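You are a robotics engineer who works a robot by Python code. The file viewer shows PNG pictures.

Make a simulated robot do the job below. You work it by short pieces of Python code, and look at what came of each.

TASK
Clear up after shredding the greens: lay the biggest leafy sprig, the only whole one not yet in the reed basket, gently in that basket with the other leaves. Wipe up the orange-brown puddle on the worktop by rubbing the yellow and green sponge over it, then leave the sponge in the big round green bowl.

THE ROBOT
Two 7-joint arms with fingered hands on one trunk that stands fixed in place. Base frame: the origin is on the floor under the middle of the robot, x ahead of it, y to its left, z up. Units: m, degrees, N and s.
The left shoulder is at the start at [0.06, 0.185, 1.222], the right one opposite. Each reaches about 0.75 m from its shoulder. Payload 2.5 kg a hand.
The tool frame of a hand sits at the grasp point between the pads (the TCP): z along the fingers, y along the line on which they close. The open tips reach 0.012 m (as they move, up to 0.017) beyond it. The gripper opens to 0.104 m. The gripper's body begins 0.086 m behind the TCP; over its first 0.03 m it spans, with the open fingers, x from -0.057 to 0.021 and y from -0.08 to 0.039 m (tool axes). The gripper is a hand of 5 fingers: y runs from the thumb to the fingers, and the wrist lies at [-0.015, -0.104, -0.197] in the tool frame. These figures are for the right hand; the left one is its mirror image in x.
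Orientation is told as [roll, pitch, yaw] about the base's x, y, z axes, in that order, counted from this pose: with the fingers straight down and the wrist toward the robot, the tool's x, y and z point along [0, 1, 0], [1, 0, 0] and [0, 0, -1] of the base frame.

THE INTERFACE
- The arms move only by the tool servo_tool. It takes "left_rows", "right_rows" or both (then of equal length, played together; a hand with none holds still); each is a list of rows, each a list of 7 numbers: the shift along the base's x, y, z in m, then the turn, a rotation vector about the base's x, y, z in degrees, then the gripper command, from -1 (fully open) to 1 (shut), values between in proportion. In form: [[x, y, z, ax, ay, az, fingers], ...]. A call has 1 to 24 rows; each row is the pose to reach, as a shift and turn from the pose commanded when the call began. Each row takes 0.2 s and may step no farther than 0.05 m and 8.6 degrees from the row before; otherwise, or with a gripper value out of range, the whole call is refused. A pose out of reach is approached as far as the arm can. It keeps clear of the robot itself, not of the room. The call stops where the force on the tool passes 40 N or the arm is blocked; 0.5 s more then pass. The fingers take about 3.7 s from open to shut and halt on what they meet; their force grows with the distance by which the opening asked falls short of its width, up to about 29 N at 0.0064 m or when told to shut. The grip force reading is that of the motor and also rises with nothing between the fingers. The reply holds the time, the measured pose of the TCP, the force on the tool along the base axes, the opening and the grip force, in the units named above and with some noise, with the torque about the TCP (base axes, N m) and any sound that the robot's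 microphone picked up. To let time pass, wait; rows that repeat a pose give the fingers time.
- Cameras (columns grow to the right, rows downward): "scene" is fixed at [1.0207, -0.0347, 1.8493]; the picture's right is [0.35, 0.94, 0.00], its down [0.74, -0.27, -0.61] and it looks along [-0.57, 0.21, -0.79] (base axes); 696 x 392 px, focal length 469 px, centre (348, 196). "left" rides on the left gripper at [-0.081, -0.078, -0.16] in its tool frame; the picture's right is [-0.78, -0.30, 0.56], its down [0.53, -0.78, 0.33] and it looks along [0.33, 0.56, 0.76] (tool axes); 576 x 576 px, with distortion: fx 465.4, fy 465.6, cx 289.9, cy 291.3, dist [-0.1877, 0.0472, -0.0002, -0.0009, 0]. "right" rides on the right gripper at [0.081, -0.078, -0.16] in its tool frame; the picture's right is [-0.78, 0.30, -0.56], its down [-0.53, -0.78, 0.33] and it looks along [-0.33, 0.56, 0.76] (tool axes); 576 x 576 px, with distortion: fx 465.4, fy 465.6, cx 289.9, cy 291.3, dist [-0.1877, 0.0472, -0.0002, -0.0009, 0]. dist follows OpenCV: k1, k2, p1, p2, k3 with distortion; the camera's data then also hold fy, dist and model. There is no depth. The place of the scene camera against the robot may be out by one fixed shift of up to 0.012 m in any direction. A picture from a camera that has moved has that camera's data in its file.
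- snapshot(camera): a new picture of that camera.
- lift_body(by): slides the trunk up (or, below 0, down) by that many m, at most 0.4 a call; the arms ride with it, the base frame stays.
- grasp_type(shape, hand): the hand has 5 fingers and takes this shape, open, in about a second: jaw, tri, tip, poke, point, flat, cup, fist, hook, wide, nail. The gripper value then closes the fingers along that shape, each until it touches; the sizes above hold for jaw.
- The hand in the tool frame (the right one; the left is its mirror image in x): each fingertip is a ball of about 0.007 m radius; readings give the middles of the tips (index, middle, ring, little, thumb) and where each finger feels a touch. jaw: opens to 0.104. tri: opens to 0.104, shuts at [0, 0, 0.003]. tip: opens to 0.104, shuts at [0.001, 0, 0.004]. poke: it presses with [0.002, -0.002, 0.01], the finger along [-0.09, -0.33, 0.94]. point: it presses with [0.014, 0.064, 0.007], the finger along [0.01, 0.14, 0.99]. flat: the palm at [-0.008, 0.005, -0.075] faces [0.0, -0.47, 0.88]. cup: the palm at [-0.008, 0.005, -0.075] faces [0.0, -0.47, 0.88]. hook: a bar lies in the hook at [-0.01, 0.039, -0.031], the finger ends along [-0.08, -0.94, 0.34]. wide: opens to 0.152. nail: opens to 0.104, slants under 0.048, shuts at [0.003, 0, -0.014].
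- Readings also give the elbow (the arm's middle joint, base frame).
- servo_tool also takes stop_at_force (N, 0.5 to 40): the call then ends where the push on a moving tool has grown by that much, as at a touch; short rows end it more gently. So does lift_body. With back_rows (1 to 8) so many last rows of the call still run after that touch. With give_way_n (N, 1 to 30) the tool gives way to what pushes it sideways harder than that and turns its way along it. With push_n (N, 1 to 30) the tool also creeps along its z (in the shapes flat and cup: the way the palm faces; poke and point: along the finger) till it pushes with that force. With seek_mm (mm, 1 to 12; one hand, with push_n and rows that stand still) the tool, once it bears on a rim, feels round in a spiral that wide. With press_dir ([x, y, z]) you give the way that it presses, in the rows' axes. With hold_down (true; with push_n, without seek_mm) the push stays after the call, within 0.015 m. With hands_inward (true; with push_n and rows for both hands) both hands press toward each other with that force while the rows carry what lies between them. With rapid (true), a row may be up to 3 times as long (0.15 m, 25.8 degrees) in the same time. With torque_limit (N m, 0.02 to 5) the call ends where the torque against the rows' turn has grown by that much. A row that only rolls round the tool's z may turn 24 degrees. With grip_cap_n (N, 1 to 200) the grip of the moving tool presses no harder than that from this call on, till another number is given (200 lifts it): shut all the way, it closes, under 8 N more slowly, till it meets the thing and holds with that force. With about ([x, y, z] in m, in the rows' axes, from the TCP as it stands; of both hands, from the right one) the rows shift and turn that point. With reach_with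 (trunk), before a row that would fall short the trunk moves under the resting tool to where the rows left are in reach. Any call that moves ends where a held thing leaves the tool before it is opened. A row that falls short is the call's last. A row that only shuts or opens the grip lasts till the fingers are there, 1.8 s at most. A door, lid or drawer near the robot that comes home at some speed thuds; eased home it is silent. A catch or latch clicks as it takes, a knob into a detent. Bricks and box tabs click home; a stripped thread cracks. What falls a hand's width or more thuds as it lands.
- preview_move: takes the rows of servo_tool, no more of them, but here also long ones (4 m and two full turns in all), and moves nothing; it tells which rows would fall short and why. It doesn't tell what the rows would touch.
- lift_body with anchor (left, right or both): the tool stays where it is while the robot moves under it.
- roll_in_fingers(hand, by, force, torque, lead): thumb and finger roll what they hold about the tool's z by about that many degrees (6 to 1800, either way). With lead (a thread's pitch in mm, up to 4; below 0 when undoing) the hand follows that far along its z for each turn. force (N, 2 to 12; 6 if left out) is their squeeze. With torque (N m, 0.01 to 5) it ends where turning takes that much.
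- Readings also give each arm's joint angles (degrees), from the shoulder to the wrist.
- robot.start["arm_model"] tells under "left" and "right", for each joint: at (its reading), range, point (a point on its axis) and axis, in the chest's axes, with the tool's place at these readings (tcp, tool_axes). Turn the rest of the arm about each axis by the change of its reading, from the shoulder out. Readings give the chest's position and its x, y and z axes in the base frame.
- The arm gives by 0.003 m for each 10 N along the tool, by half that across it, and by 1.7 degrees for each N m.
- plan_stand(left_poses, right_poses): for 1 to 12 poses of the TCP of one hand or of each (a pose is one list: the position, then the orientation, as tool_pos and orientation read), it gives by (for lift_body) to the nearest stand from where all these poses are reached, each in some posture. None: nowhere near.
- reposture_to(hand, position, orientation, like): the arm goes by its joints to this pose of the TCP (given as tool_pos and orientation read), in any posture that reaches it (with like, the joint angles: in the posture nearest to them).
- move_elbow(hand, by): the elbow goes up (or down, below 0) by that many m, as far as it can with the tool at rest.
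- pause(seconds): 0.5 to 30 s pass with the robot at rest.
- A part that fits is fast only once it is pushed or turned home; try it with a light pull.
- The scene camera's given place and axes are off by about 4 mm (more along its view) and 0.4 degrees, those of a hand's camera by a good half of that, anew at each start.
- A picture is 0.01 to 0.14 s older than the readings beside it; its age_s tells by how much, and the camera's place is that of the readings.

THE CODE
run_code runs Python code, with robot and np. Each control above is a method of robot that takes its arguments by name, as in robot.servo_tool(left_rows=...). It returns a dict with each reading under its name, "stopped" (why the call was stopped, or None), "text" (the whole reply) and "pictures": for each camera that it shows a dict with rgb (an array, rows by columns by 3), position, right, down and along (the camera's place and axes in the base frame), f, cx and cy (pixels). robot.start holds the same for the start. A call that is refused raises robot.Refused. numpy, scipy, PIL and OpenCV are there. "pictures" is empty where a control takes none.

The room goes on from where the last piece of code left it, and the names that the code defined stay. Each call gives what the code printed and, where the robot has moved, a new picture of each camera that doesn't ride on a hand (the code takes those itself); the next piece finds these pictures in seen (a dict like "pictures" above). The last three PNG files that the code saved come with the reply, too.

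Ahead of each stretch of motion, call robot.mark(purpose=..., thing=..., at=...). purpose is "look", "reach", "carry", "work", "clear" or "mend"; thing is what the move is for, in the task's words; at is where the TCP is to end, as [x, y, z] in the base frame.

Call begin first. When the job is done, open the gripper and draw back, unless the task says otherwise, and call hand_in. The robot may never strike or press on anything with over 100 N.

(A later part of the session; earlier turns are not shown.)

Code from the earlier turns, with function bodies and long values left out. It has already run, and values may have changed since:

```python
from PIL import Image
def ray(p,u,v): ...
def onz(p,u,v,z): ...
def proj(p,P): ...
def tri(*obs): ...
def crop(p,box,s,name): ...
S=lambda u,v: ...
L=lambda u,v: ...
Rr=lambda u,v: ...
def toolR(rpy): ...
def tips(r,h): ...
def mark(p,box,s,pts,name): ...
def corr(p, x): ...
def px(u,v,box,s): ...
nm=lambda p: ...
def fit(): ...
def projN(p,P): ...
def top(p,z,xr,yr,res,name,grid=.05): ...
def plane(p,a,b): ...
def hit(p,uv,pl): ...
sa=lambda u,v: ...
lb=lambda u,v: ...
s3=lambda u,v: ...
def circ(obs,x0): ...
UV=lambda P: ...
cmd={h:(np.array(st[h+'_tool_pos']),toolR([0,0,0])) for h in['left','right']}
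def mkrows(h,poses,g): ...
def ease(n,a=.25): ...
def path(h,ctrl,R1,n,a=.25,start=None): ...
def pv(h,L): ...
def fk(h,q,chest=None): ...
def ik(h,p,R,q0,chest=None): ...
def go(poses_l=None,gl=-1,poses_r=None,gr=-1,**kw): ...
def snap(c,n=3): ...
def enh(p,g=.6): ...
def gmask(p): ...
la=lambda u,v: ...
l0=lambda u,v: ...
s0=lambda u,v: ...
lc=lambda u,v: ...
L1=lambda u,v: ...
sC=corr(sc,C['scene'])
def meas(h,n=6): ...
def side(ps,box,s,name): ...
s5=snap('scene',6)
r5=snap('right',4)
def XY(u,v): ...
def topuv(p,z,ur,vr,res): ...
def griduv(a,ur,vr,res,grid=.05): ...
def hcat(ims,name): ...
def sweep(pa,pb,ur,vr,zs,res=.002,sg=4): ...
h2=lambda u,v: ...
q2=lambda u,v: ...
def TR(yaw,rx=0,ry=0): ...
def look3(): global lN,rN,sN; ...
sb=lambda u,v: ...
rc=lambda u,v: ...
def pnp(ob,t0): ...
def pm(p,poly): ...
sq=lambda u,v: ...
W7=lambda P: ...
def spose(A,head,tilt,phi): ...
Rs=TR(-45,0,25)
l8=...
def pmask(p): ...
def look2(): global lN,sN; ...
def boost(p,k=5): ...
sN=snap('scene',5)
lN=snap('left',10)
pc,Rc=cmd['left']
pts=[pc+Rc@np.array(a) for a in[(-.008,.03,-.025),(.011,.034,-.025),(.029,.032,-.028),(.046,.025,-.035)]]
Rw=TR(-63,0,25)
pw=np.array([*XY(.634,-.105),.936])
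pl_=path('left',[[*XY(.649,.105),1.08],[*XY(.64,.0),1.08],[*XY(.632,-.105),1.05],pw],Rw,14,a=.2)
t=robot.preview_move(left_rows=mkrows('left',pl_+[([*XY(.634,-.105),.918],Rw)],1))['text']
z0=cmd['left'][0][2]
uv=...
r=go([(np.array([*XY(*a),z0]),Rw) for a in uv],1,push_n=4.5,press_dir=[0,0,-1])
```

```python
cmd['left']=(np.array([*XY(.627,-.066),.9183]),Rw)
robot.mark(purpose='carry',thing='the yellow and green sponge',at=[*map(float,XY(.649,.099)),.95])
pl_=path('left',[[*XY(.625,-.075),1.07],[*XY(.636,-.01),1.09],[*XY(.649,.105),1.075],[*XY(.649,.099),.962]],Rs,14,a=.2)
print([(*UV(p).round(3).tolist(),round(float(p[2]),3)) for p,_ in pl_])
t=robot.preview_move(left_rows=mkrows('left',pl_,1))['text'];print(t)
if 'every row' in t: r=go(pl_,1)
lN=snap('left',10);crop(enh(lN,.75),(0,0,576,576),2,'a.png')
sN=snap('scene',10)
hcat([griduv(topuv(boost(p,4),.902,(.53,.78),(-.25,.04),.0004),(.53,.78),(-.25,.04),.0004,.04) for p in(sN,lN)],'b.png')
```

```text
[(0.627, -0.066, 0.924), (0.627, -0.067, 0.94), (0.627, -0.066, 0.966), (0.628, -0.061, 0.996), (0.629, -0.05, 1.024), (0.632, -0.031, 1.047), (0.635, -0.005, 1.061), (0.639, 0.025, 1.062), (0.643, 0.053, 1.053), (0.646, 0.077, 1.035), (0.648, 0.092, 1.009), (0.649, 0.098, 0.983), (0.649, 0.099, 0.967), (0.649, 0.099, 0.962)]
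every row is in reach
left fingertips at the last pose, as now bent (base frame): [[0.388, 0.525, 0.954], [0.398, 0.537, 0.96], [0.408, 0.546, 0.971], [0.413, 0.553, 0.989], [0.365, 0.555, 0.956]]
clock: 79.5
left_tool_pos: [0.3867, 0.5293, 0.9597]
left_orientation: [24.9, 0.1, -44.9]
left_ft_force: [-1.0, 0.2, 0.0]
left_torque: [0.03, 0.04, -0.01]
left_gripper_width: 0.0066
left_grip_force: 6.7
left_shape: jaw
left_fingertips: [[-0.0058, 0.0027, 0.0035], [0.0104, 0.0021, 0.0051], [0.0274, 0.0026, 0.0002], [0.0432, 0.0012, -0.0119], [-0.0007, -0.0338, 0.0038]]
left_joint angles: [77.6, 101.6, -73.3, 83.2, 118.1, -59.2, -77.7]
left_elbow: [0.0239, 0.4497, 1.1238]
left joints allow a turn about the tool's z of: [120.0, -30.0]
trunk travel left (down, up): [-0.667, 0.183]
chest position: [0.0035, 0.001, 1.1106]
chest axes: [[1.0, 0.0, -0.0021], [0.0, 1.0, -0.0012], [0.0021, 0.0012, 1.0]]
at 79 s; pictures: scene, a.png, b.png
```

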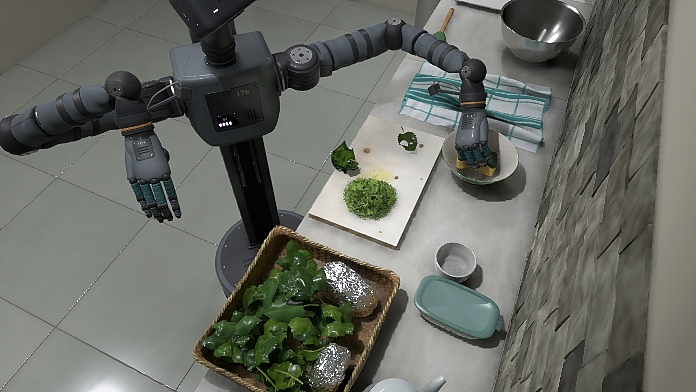

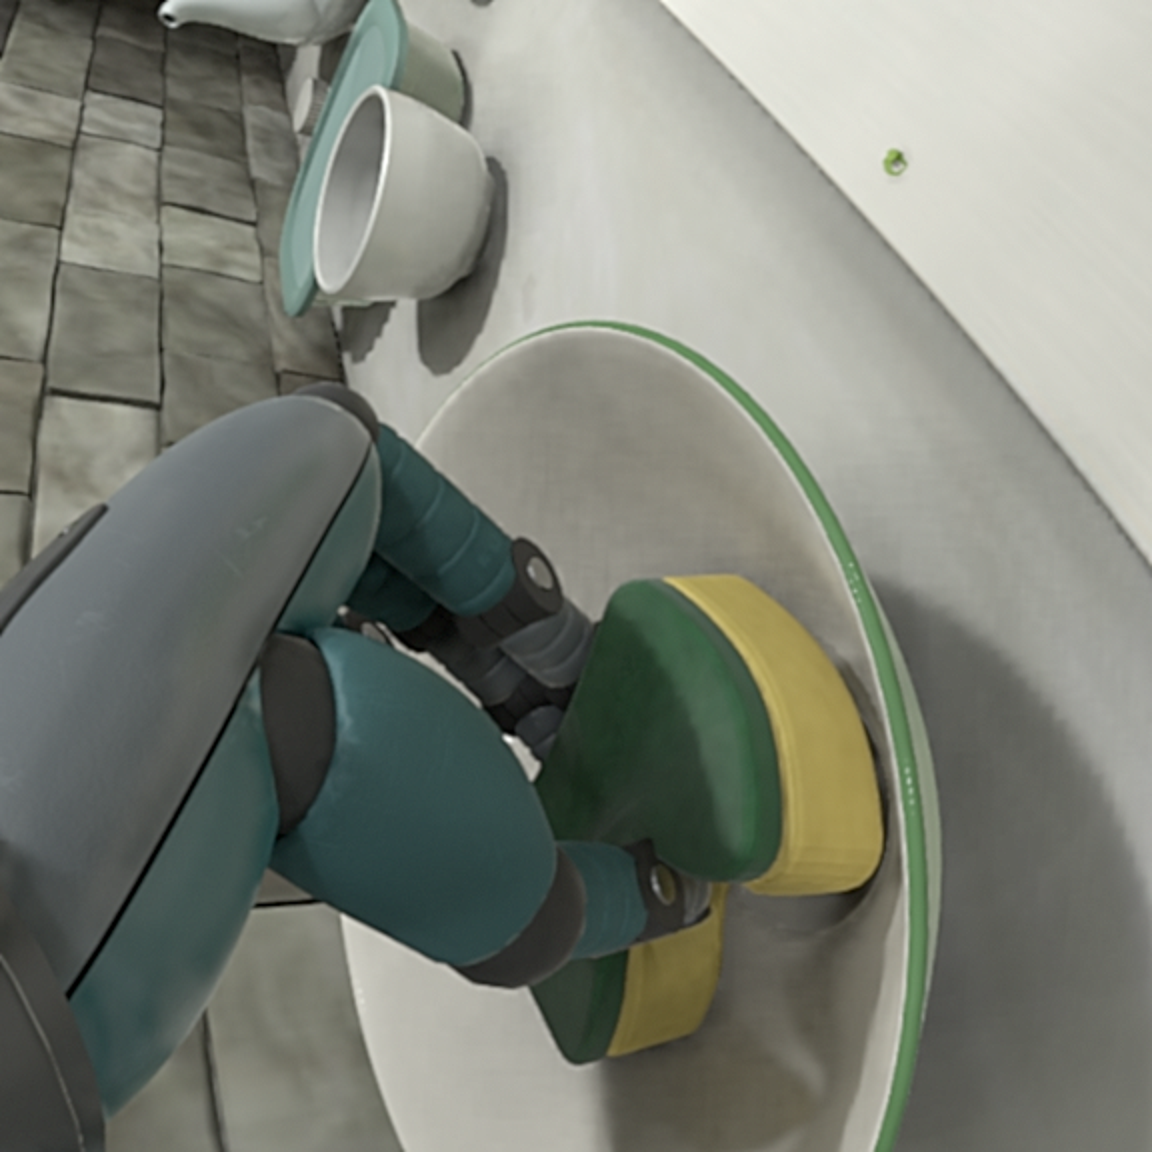

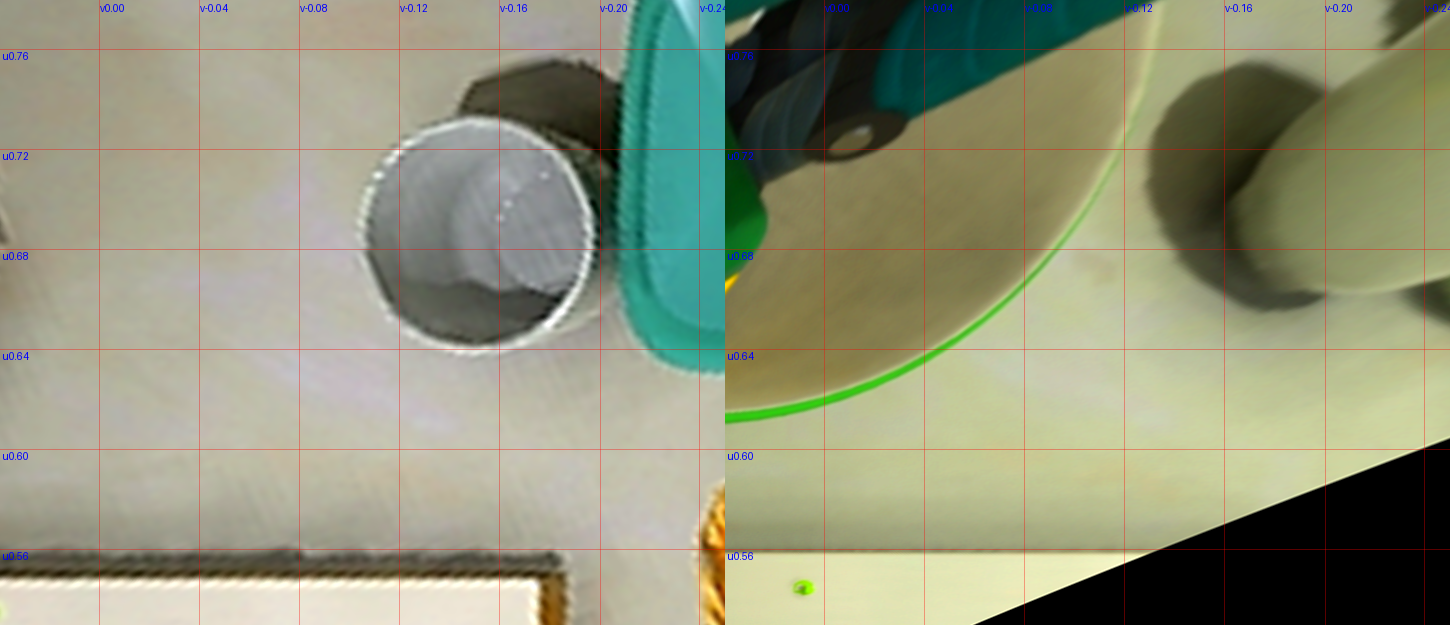

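```python
cmd['left']=(np.array([.3875,.529,.9602]),Rs)
r=go(path('left',[[*XY(.649,.099),.9505]],Rs,3),1,stop_at_force=2.5)
p0=cmd['left'][0].copy();d=np.array([*XY(0,.017),.002])
robot.mark(purpose='clear',thing='the yellow and green sponge',at=[*map(float,XY(.55,.06)),1.1])
n=14
r=go([(p0+d*(i+1)/n,Rs) for i in range(n)],list(np.linspace(.7,-.45,n)))
lN=snap('left',4);crop(enh(lN,.75),(0,0,576,576),2,'a.png')
sN=snap('scene',5);crop(enh(sN,.75),(400,90,560,260),6,'b.png')
```

```text
clock: 80.4
left_tool_pos: [0.389, 0.5298, 0.9507]
left_orientation: [24.9, 0.2, -44.9]
left_ft_force: [-0.6, 0.4, 0.4]
left_torque: [0.0, 0.02, 0.01]
left_gripper_width: 0.0066
left_grip_force: 6.9
left_shape: jaw
left_fingertips: [[-0.0058, 0.0027, 0.0035], [0.0104, 0.0021, 0.0051], [0.0274, 0.0026, 0.0002], [0.0432, 0.0012, -0.0119], [-0.0007, -0.0338, 0.0038]]
left_joint angles: [77.0, 101.2, -74.6, 82.8, 118.9, -57.5, -78.8]
left_elbow: [0.0289, 0.4534, 1.1252]
left joints allow a turn about the tool's z of: [120.0, -30.0]
trunk travel left (down, up): [-0.667, 0.183]
chest position: [0.0034, 0.0008, 1.1106]
chest axes: [[1.0, 0.0, -0.002], [0.0, 1.0, -0.001], [0.002, 0.001, 1.0]]
clock: 83.5
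left_tool_pos: [0.3783, 0.5424, 0.9532]
left_orientation: [24.9, 0.1, -44.9]
left_ft_force: [0.2, 0.0, -0.7]
left_torque: [-0.03, 0.0, 0.0]
left_gripper_width: 0.075
left_grip_force: 0.1
left_shape: jaw
left_fingertips: [[-0.0061, 0.0435, 0.0038], [0.0114, 0.0449, 0.0042], [0.0283, 0.045, 0.0001], [0.0424, 0.0459, -0.0133], [-0.0004, -0.0448, 0.004]]
left_joint angles: [77.3, 102.4, -74.9, 80.5, 121.0, -59.2, -82.2]
left_elbow: [0.0224, 0.4564, 1.126]
left joints allow a turn about the tool's z of: [120.0, -40.0]
trunk travel left (down, up): [-0.667, 0.183]
chest position: [0.0033, 0.0011, 1.1106]
chest axes: [[1.0, 0.0, -0.002], [0.0, 1.0, -0.0012], [0.002, 0.0012, 1.0]]
at 84 s; pictures: scene, a.png, b.png
```

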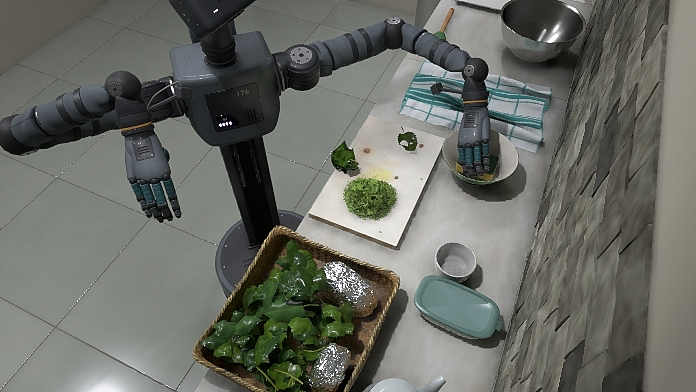

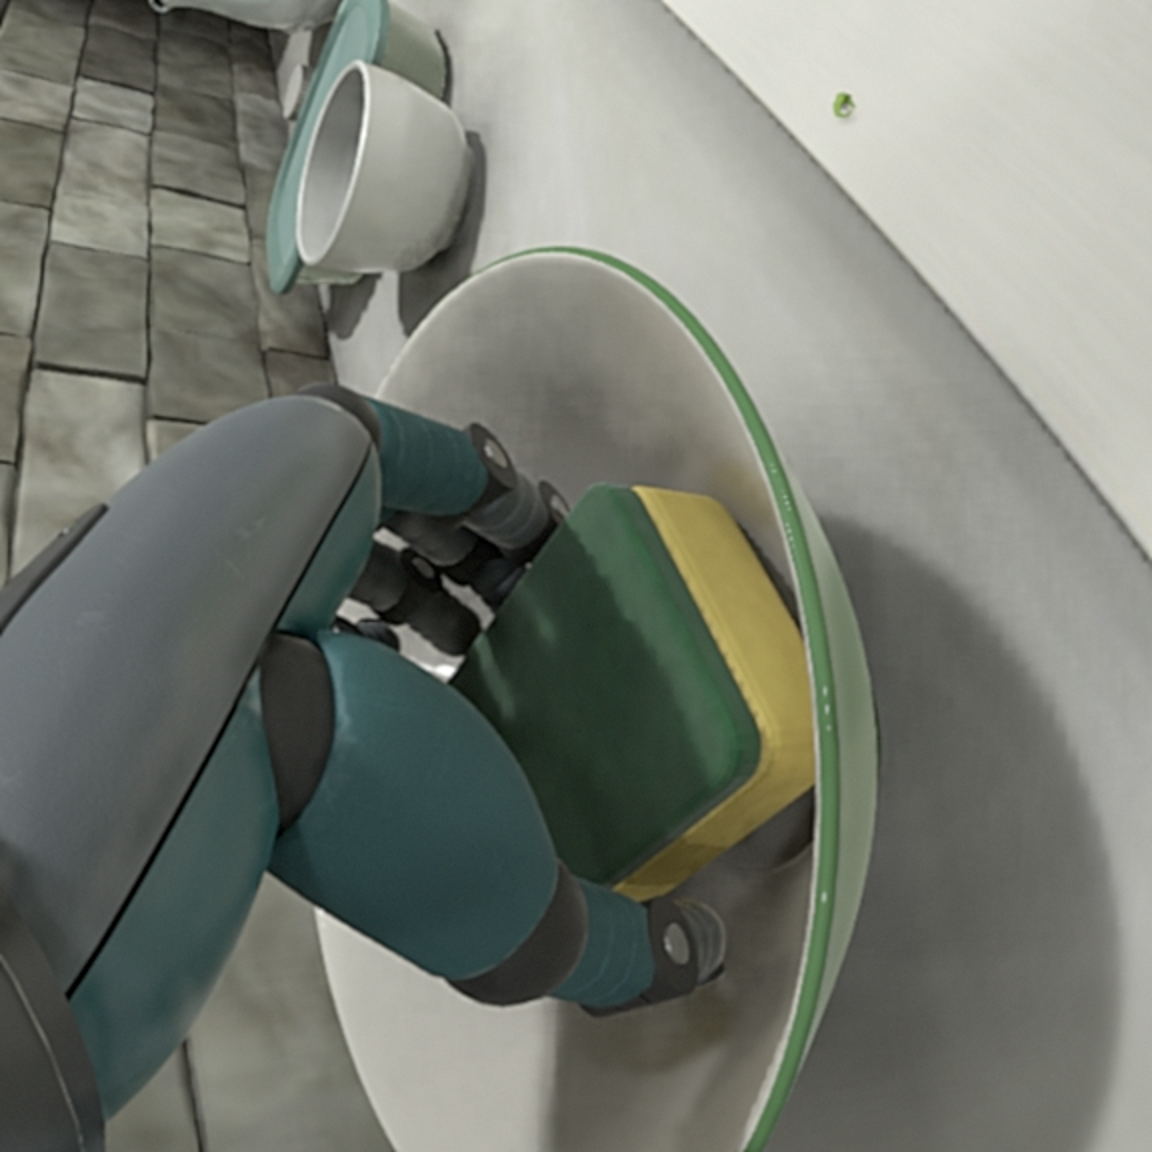

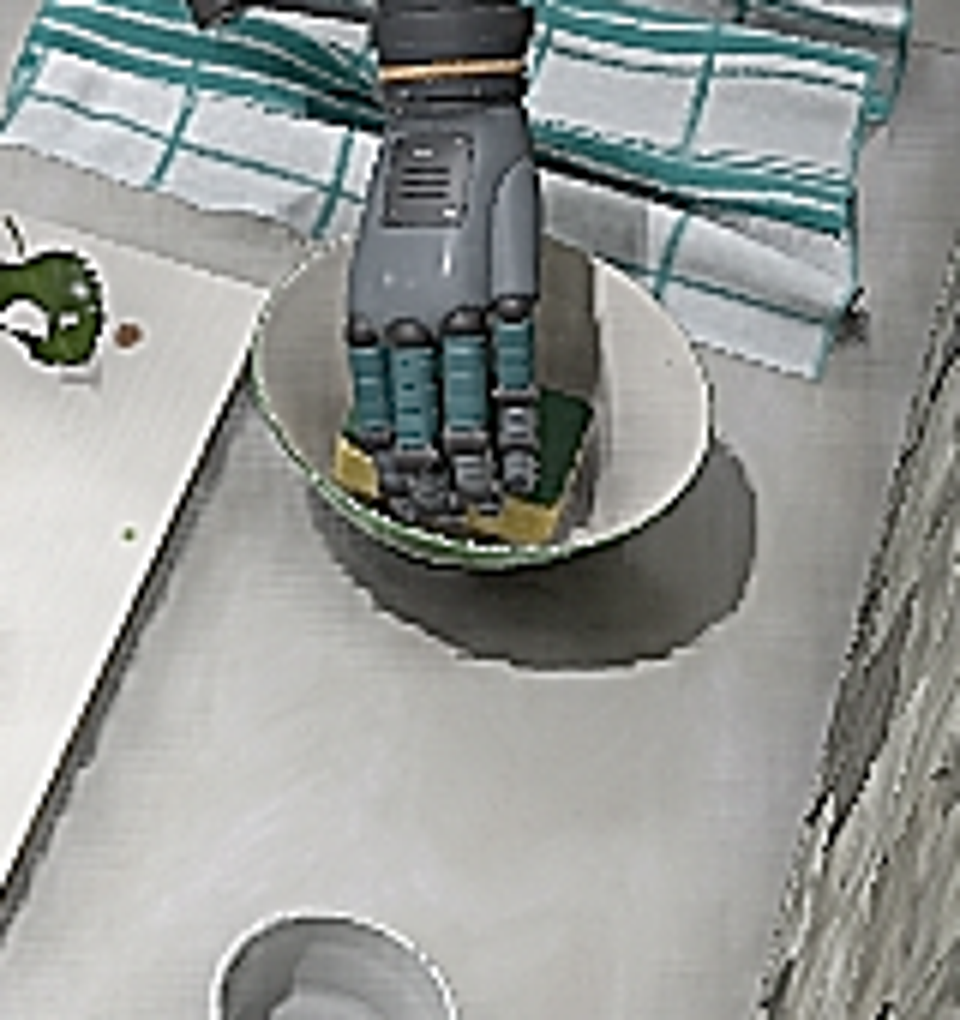

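```python
pend=[*XY(.55,.08),1.1]
pl_=path('left',[[*XY(.645,.11),1.05],pend],Rs,9)
g=[-.5,-.55,-.65,-.78,-.9,-1,-1,-1,-1]
t=robot.preview_move(left_rows=mkrows('left',pl_,g))['text'];print(t)
if 'every row' in t:
    robot.mark(purpose='clear',thing='the yellow and green sponge',at=[float(a) for a in pend])
    r=go(pl_,g)
lN=snap('left',6);crop(enh(lN,.75),(0,0,576,576),2,'a.png')
sN=snap('scene',8);side([enh(sC,.75),enh(sN,.75)],(185,50,565,392),3,'b.png')
rN=snap('right',3)
side([enh(r5,.75),enh(rN,.75)],(0,0,230,210),4,'c.png')
```

```text
every row is in reach
left fingertips at the last pose, as now bent (base frame): [[0.362, 0.412, 1.094], [0.373, 0.422, 1.101], [0.383, 0.432, 1.112], [0.389, 0.438, 1.13], [0.302, 0.479, 1.097]]
clock: 85.7
left_tool_pos: [0.3329, 0.4453, 1.1011]
left_orientation: [25.1, 0.2, -44.8]
left_ft_force: [-0.2, -0.4, 0.0]
left_torque: [-0.02, 0.01, -0.01]
left_gripper_width: 0.1027
left_grip_force: 0.0
left_shape: jaw
left_fingertips: [[-0.0063, 0.0568, 0.0032], [0.0114, 0.0594, 0.0042], [0.0279, 0.0599, -0.0001], [0.042, 0.0535, -0.0176], [0.0005, -0.059, 0.002]]
left_joint angles: [82.9, 105.4, -45.4, 101.2, 111.3, -84.0, -50.4]
left_elbow: [0.005, 0.4453, 1.1332]
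left joints allow a turn about the tool's z of: [30.0, -110.0]
trunk travel left (down, up): [-0.667, 0.183]
chest position: [0.0031, 0.0007, 1.1106]
chest axes: [[1.0, 0.0, -0.0018], [0.0, 1.0, -0.0009], [0.0018, 0.0009, 1.0]]
at 86 s; pictures: scene, a.png, c.png
```

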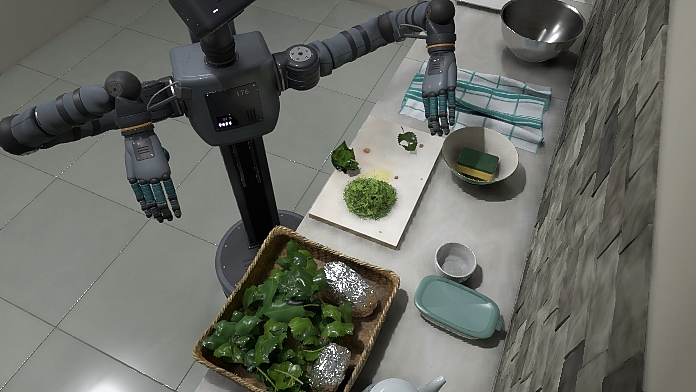

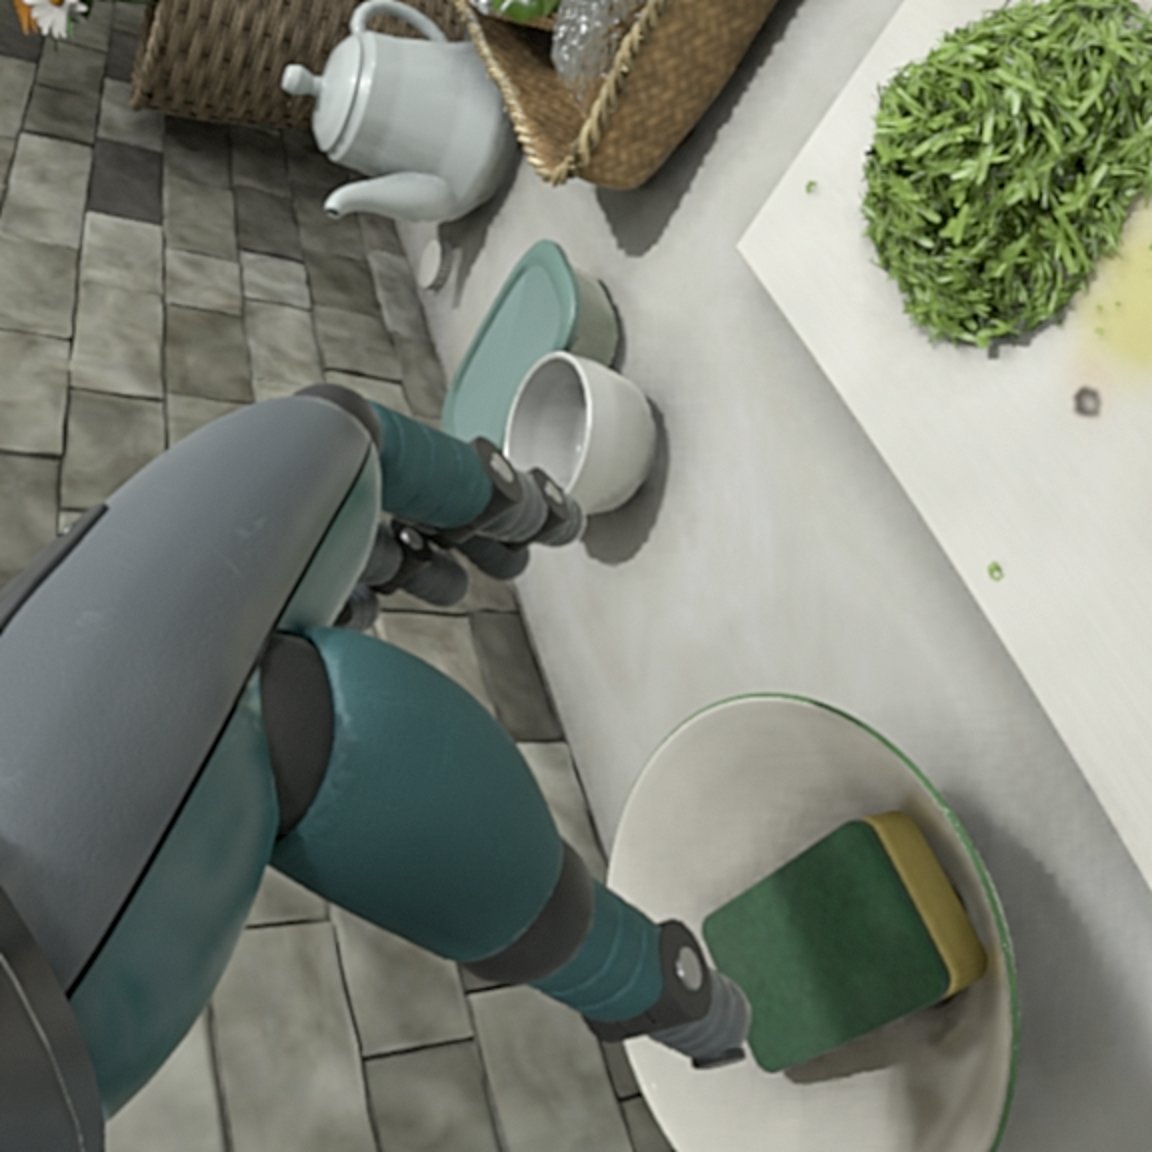

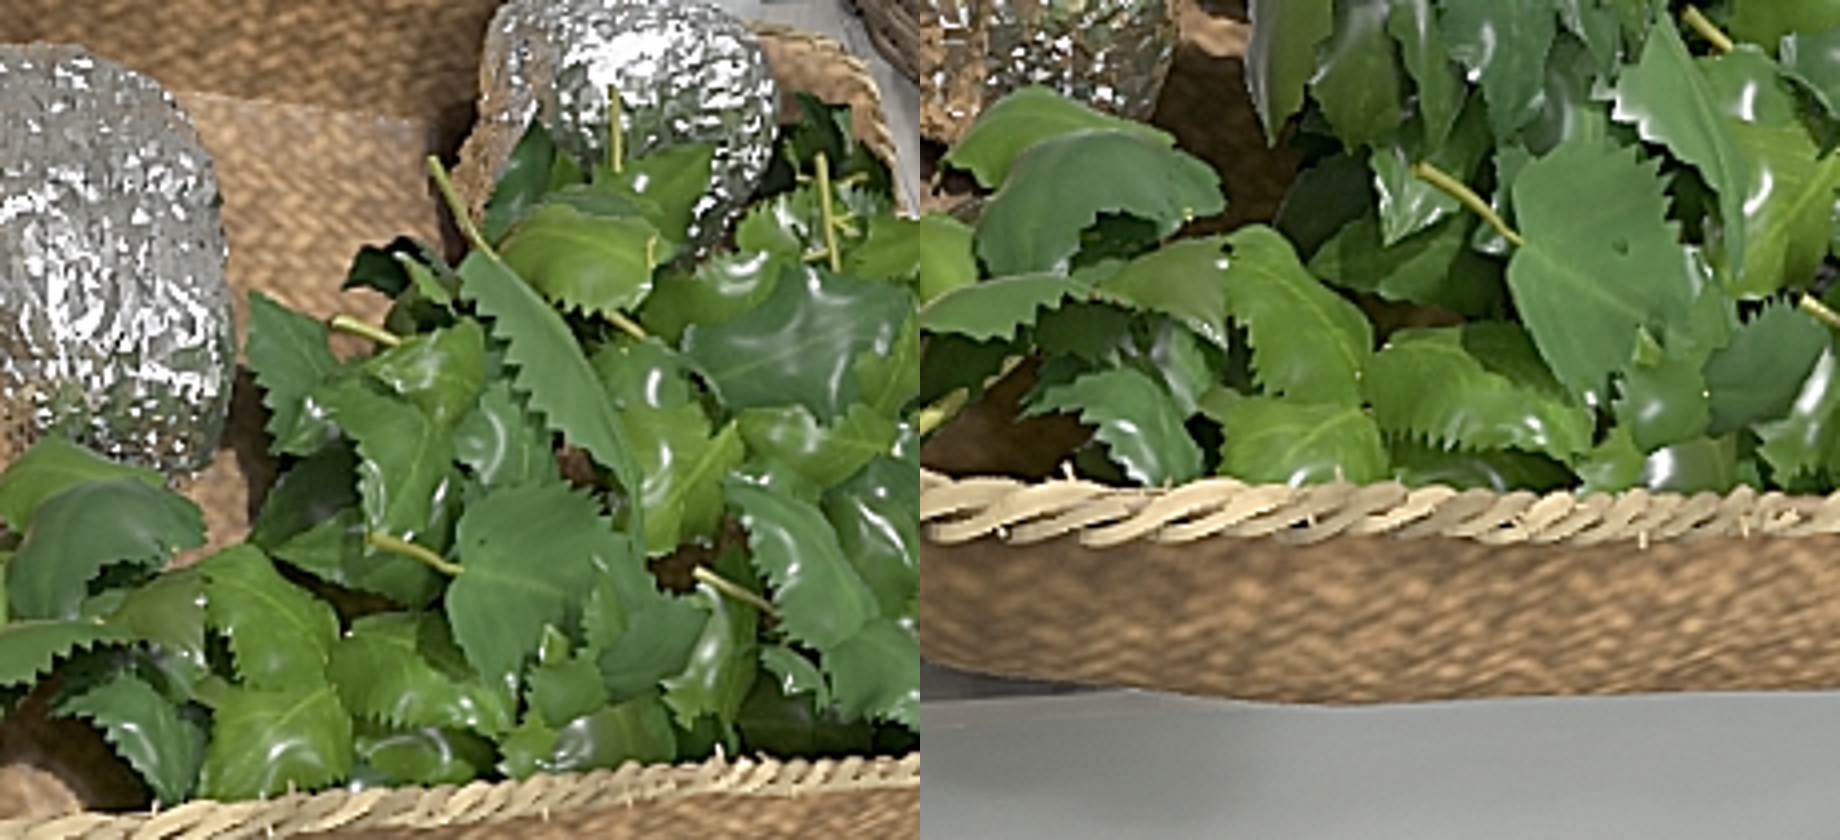

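```python
side([enh(s5,.75),enh(sN,.75)],(245,250,385,350),6,'a.png')
d=np.abs(sC['rgb'].astype(float)-sN['rgb']).mean(-1)
Image.fromarray((d*4).clip(0,255).astype(np.uint8)).resize((1392,784)).save('d.png')
print(np.array(r['left_tool_pos']),[ (UV(onz(sN,*px(*a,(410,190),9),.957))).round(3) for a in[(232,610),(593,645)]])
```

```text
[0.3329 0.4453 1.1011] [array([ 0.646, -0.2  ]), array([ 0.728, -0.173])]
at 86 s; pictures: a.png, d.png
```

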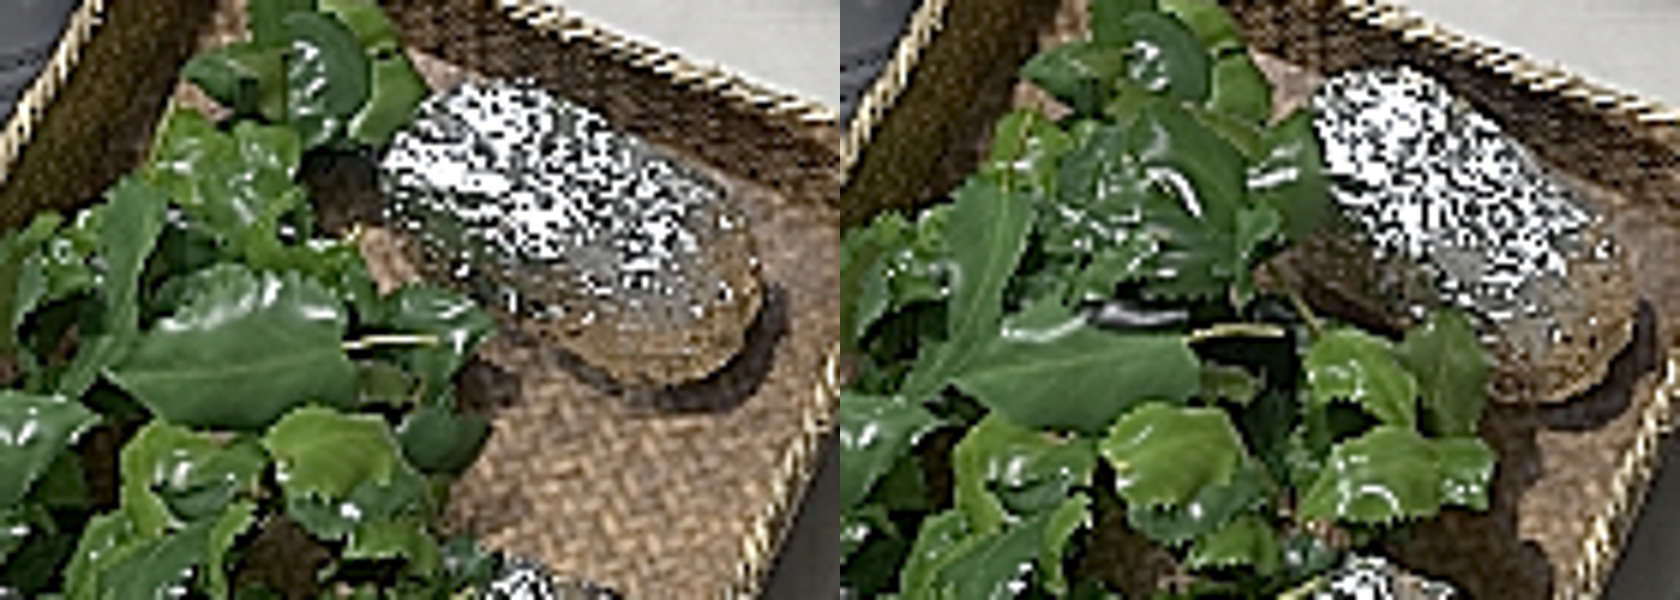

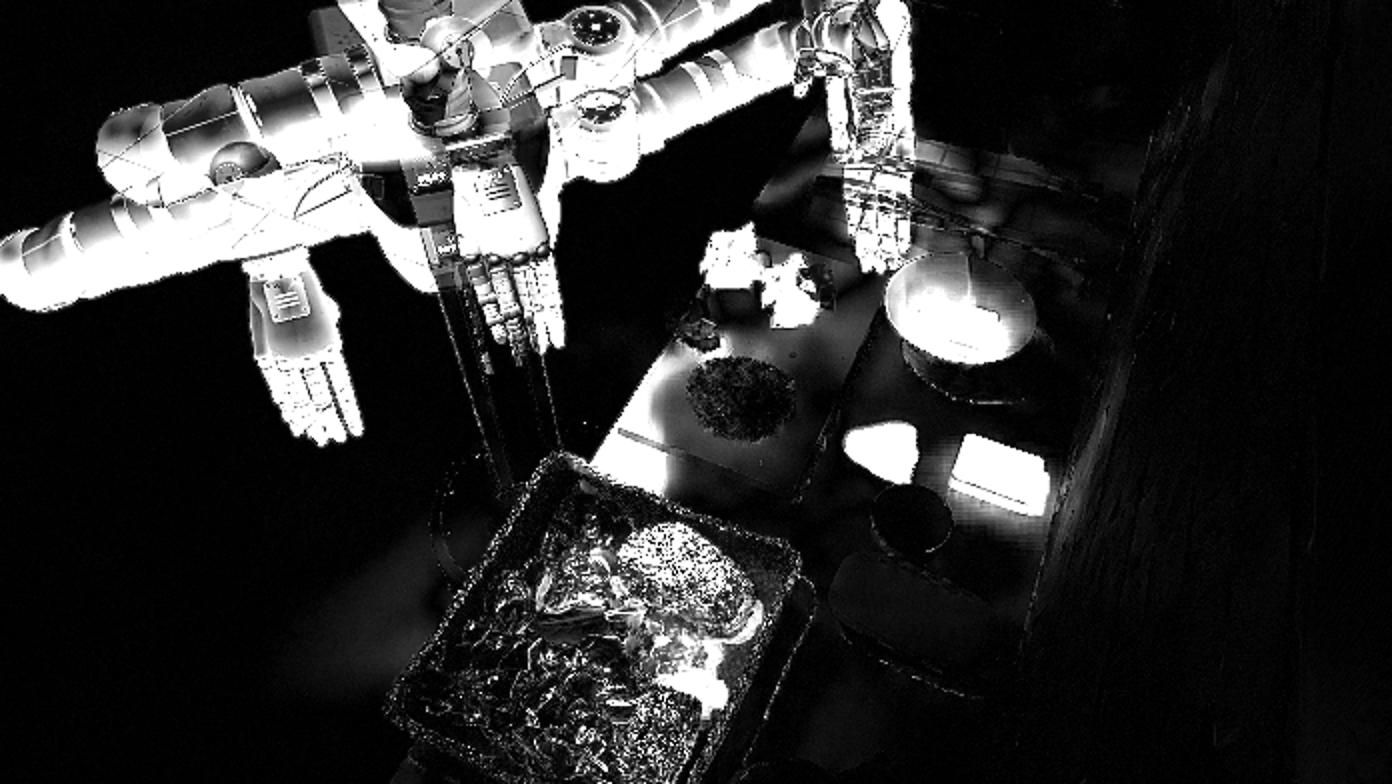

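Request:
hand_in()

```text
Handed in.
```

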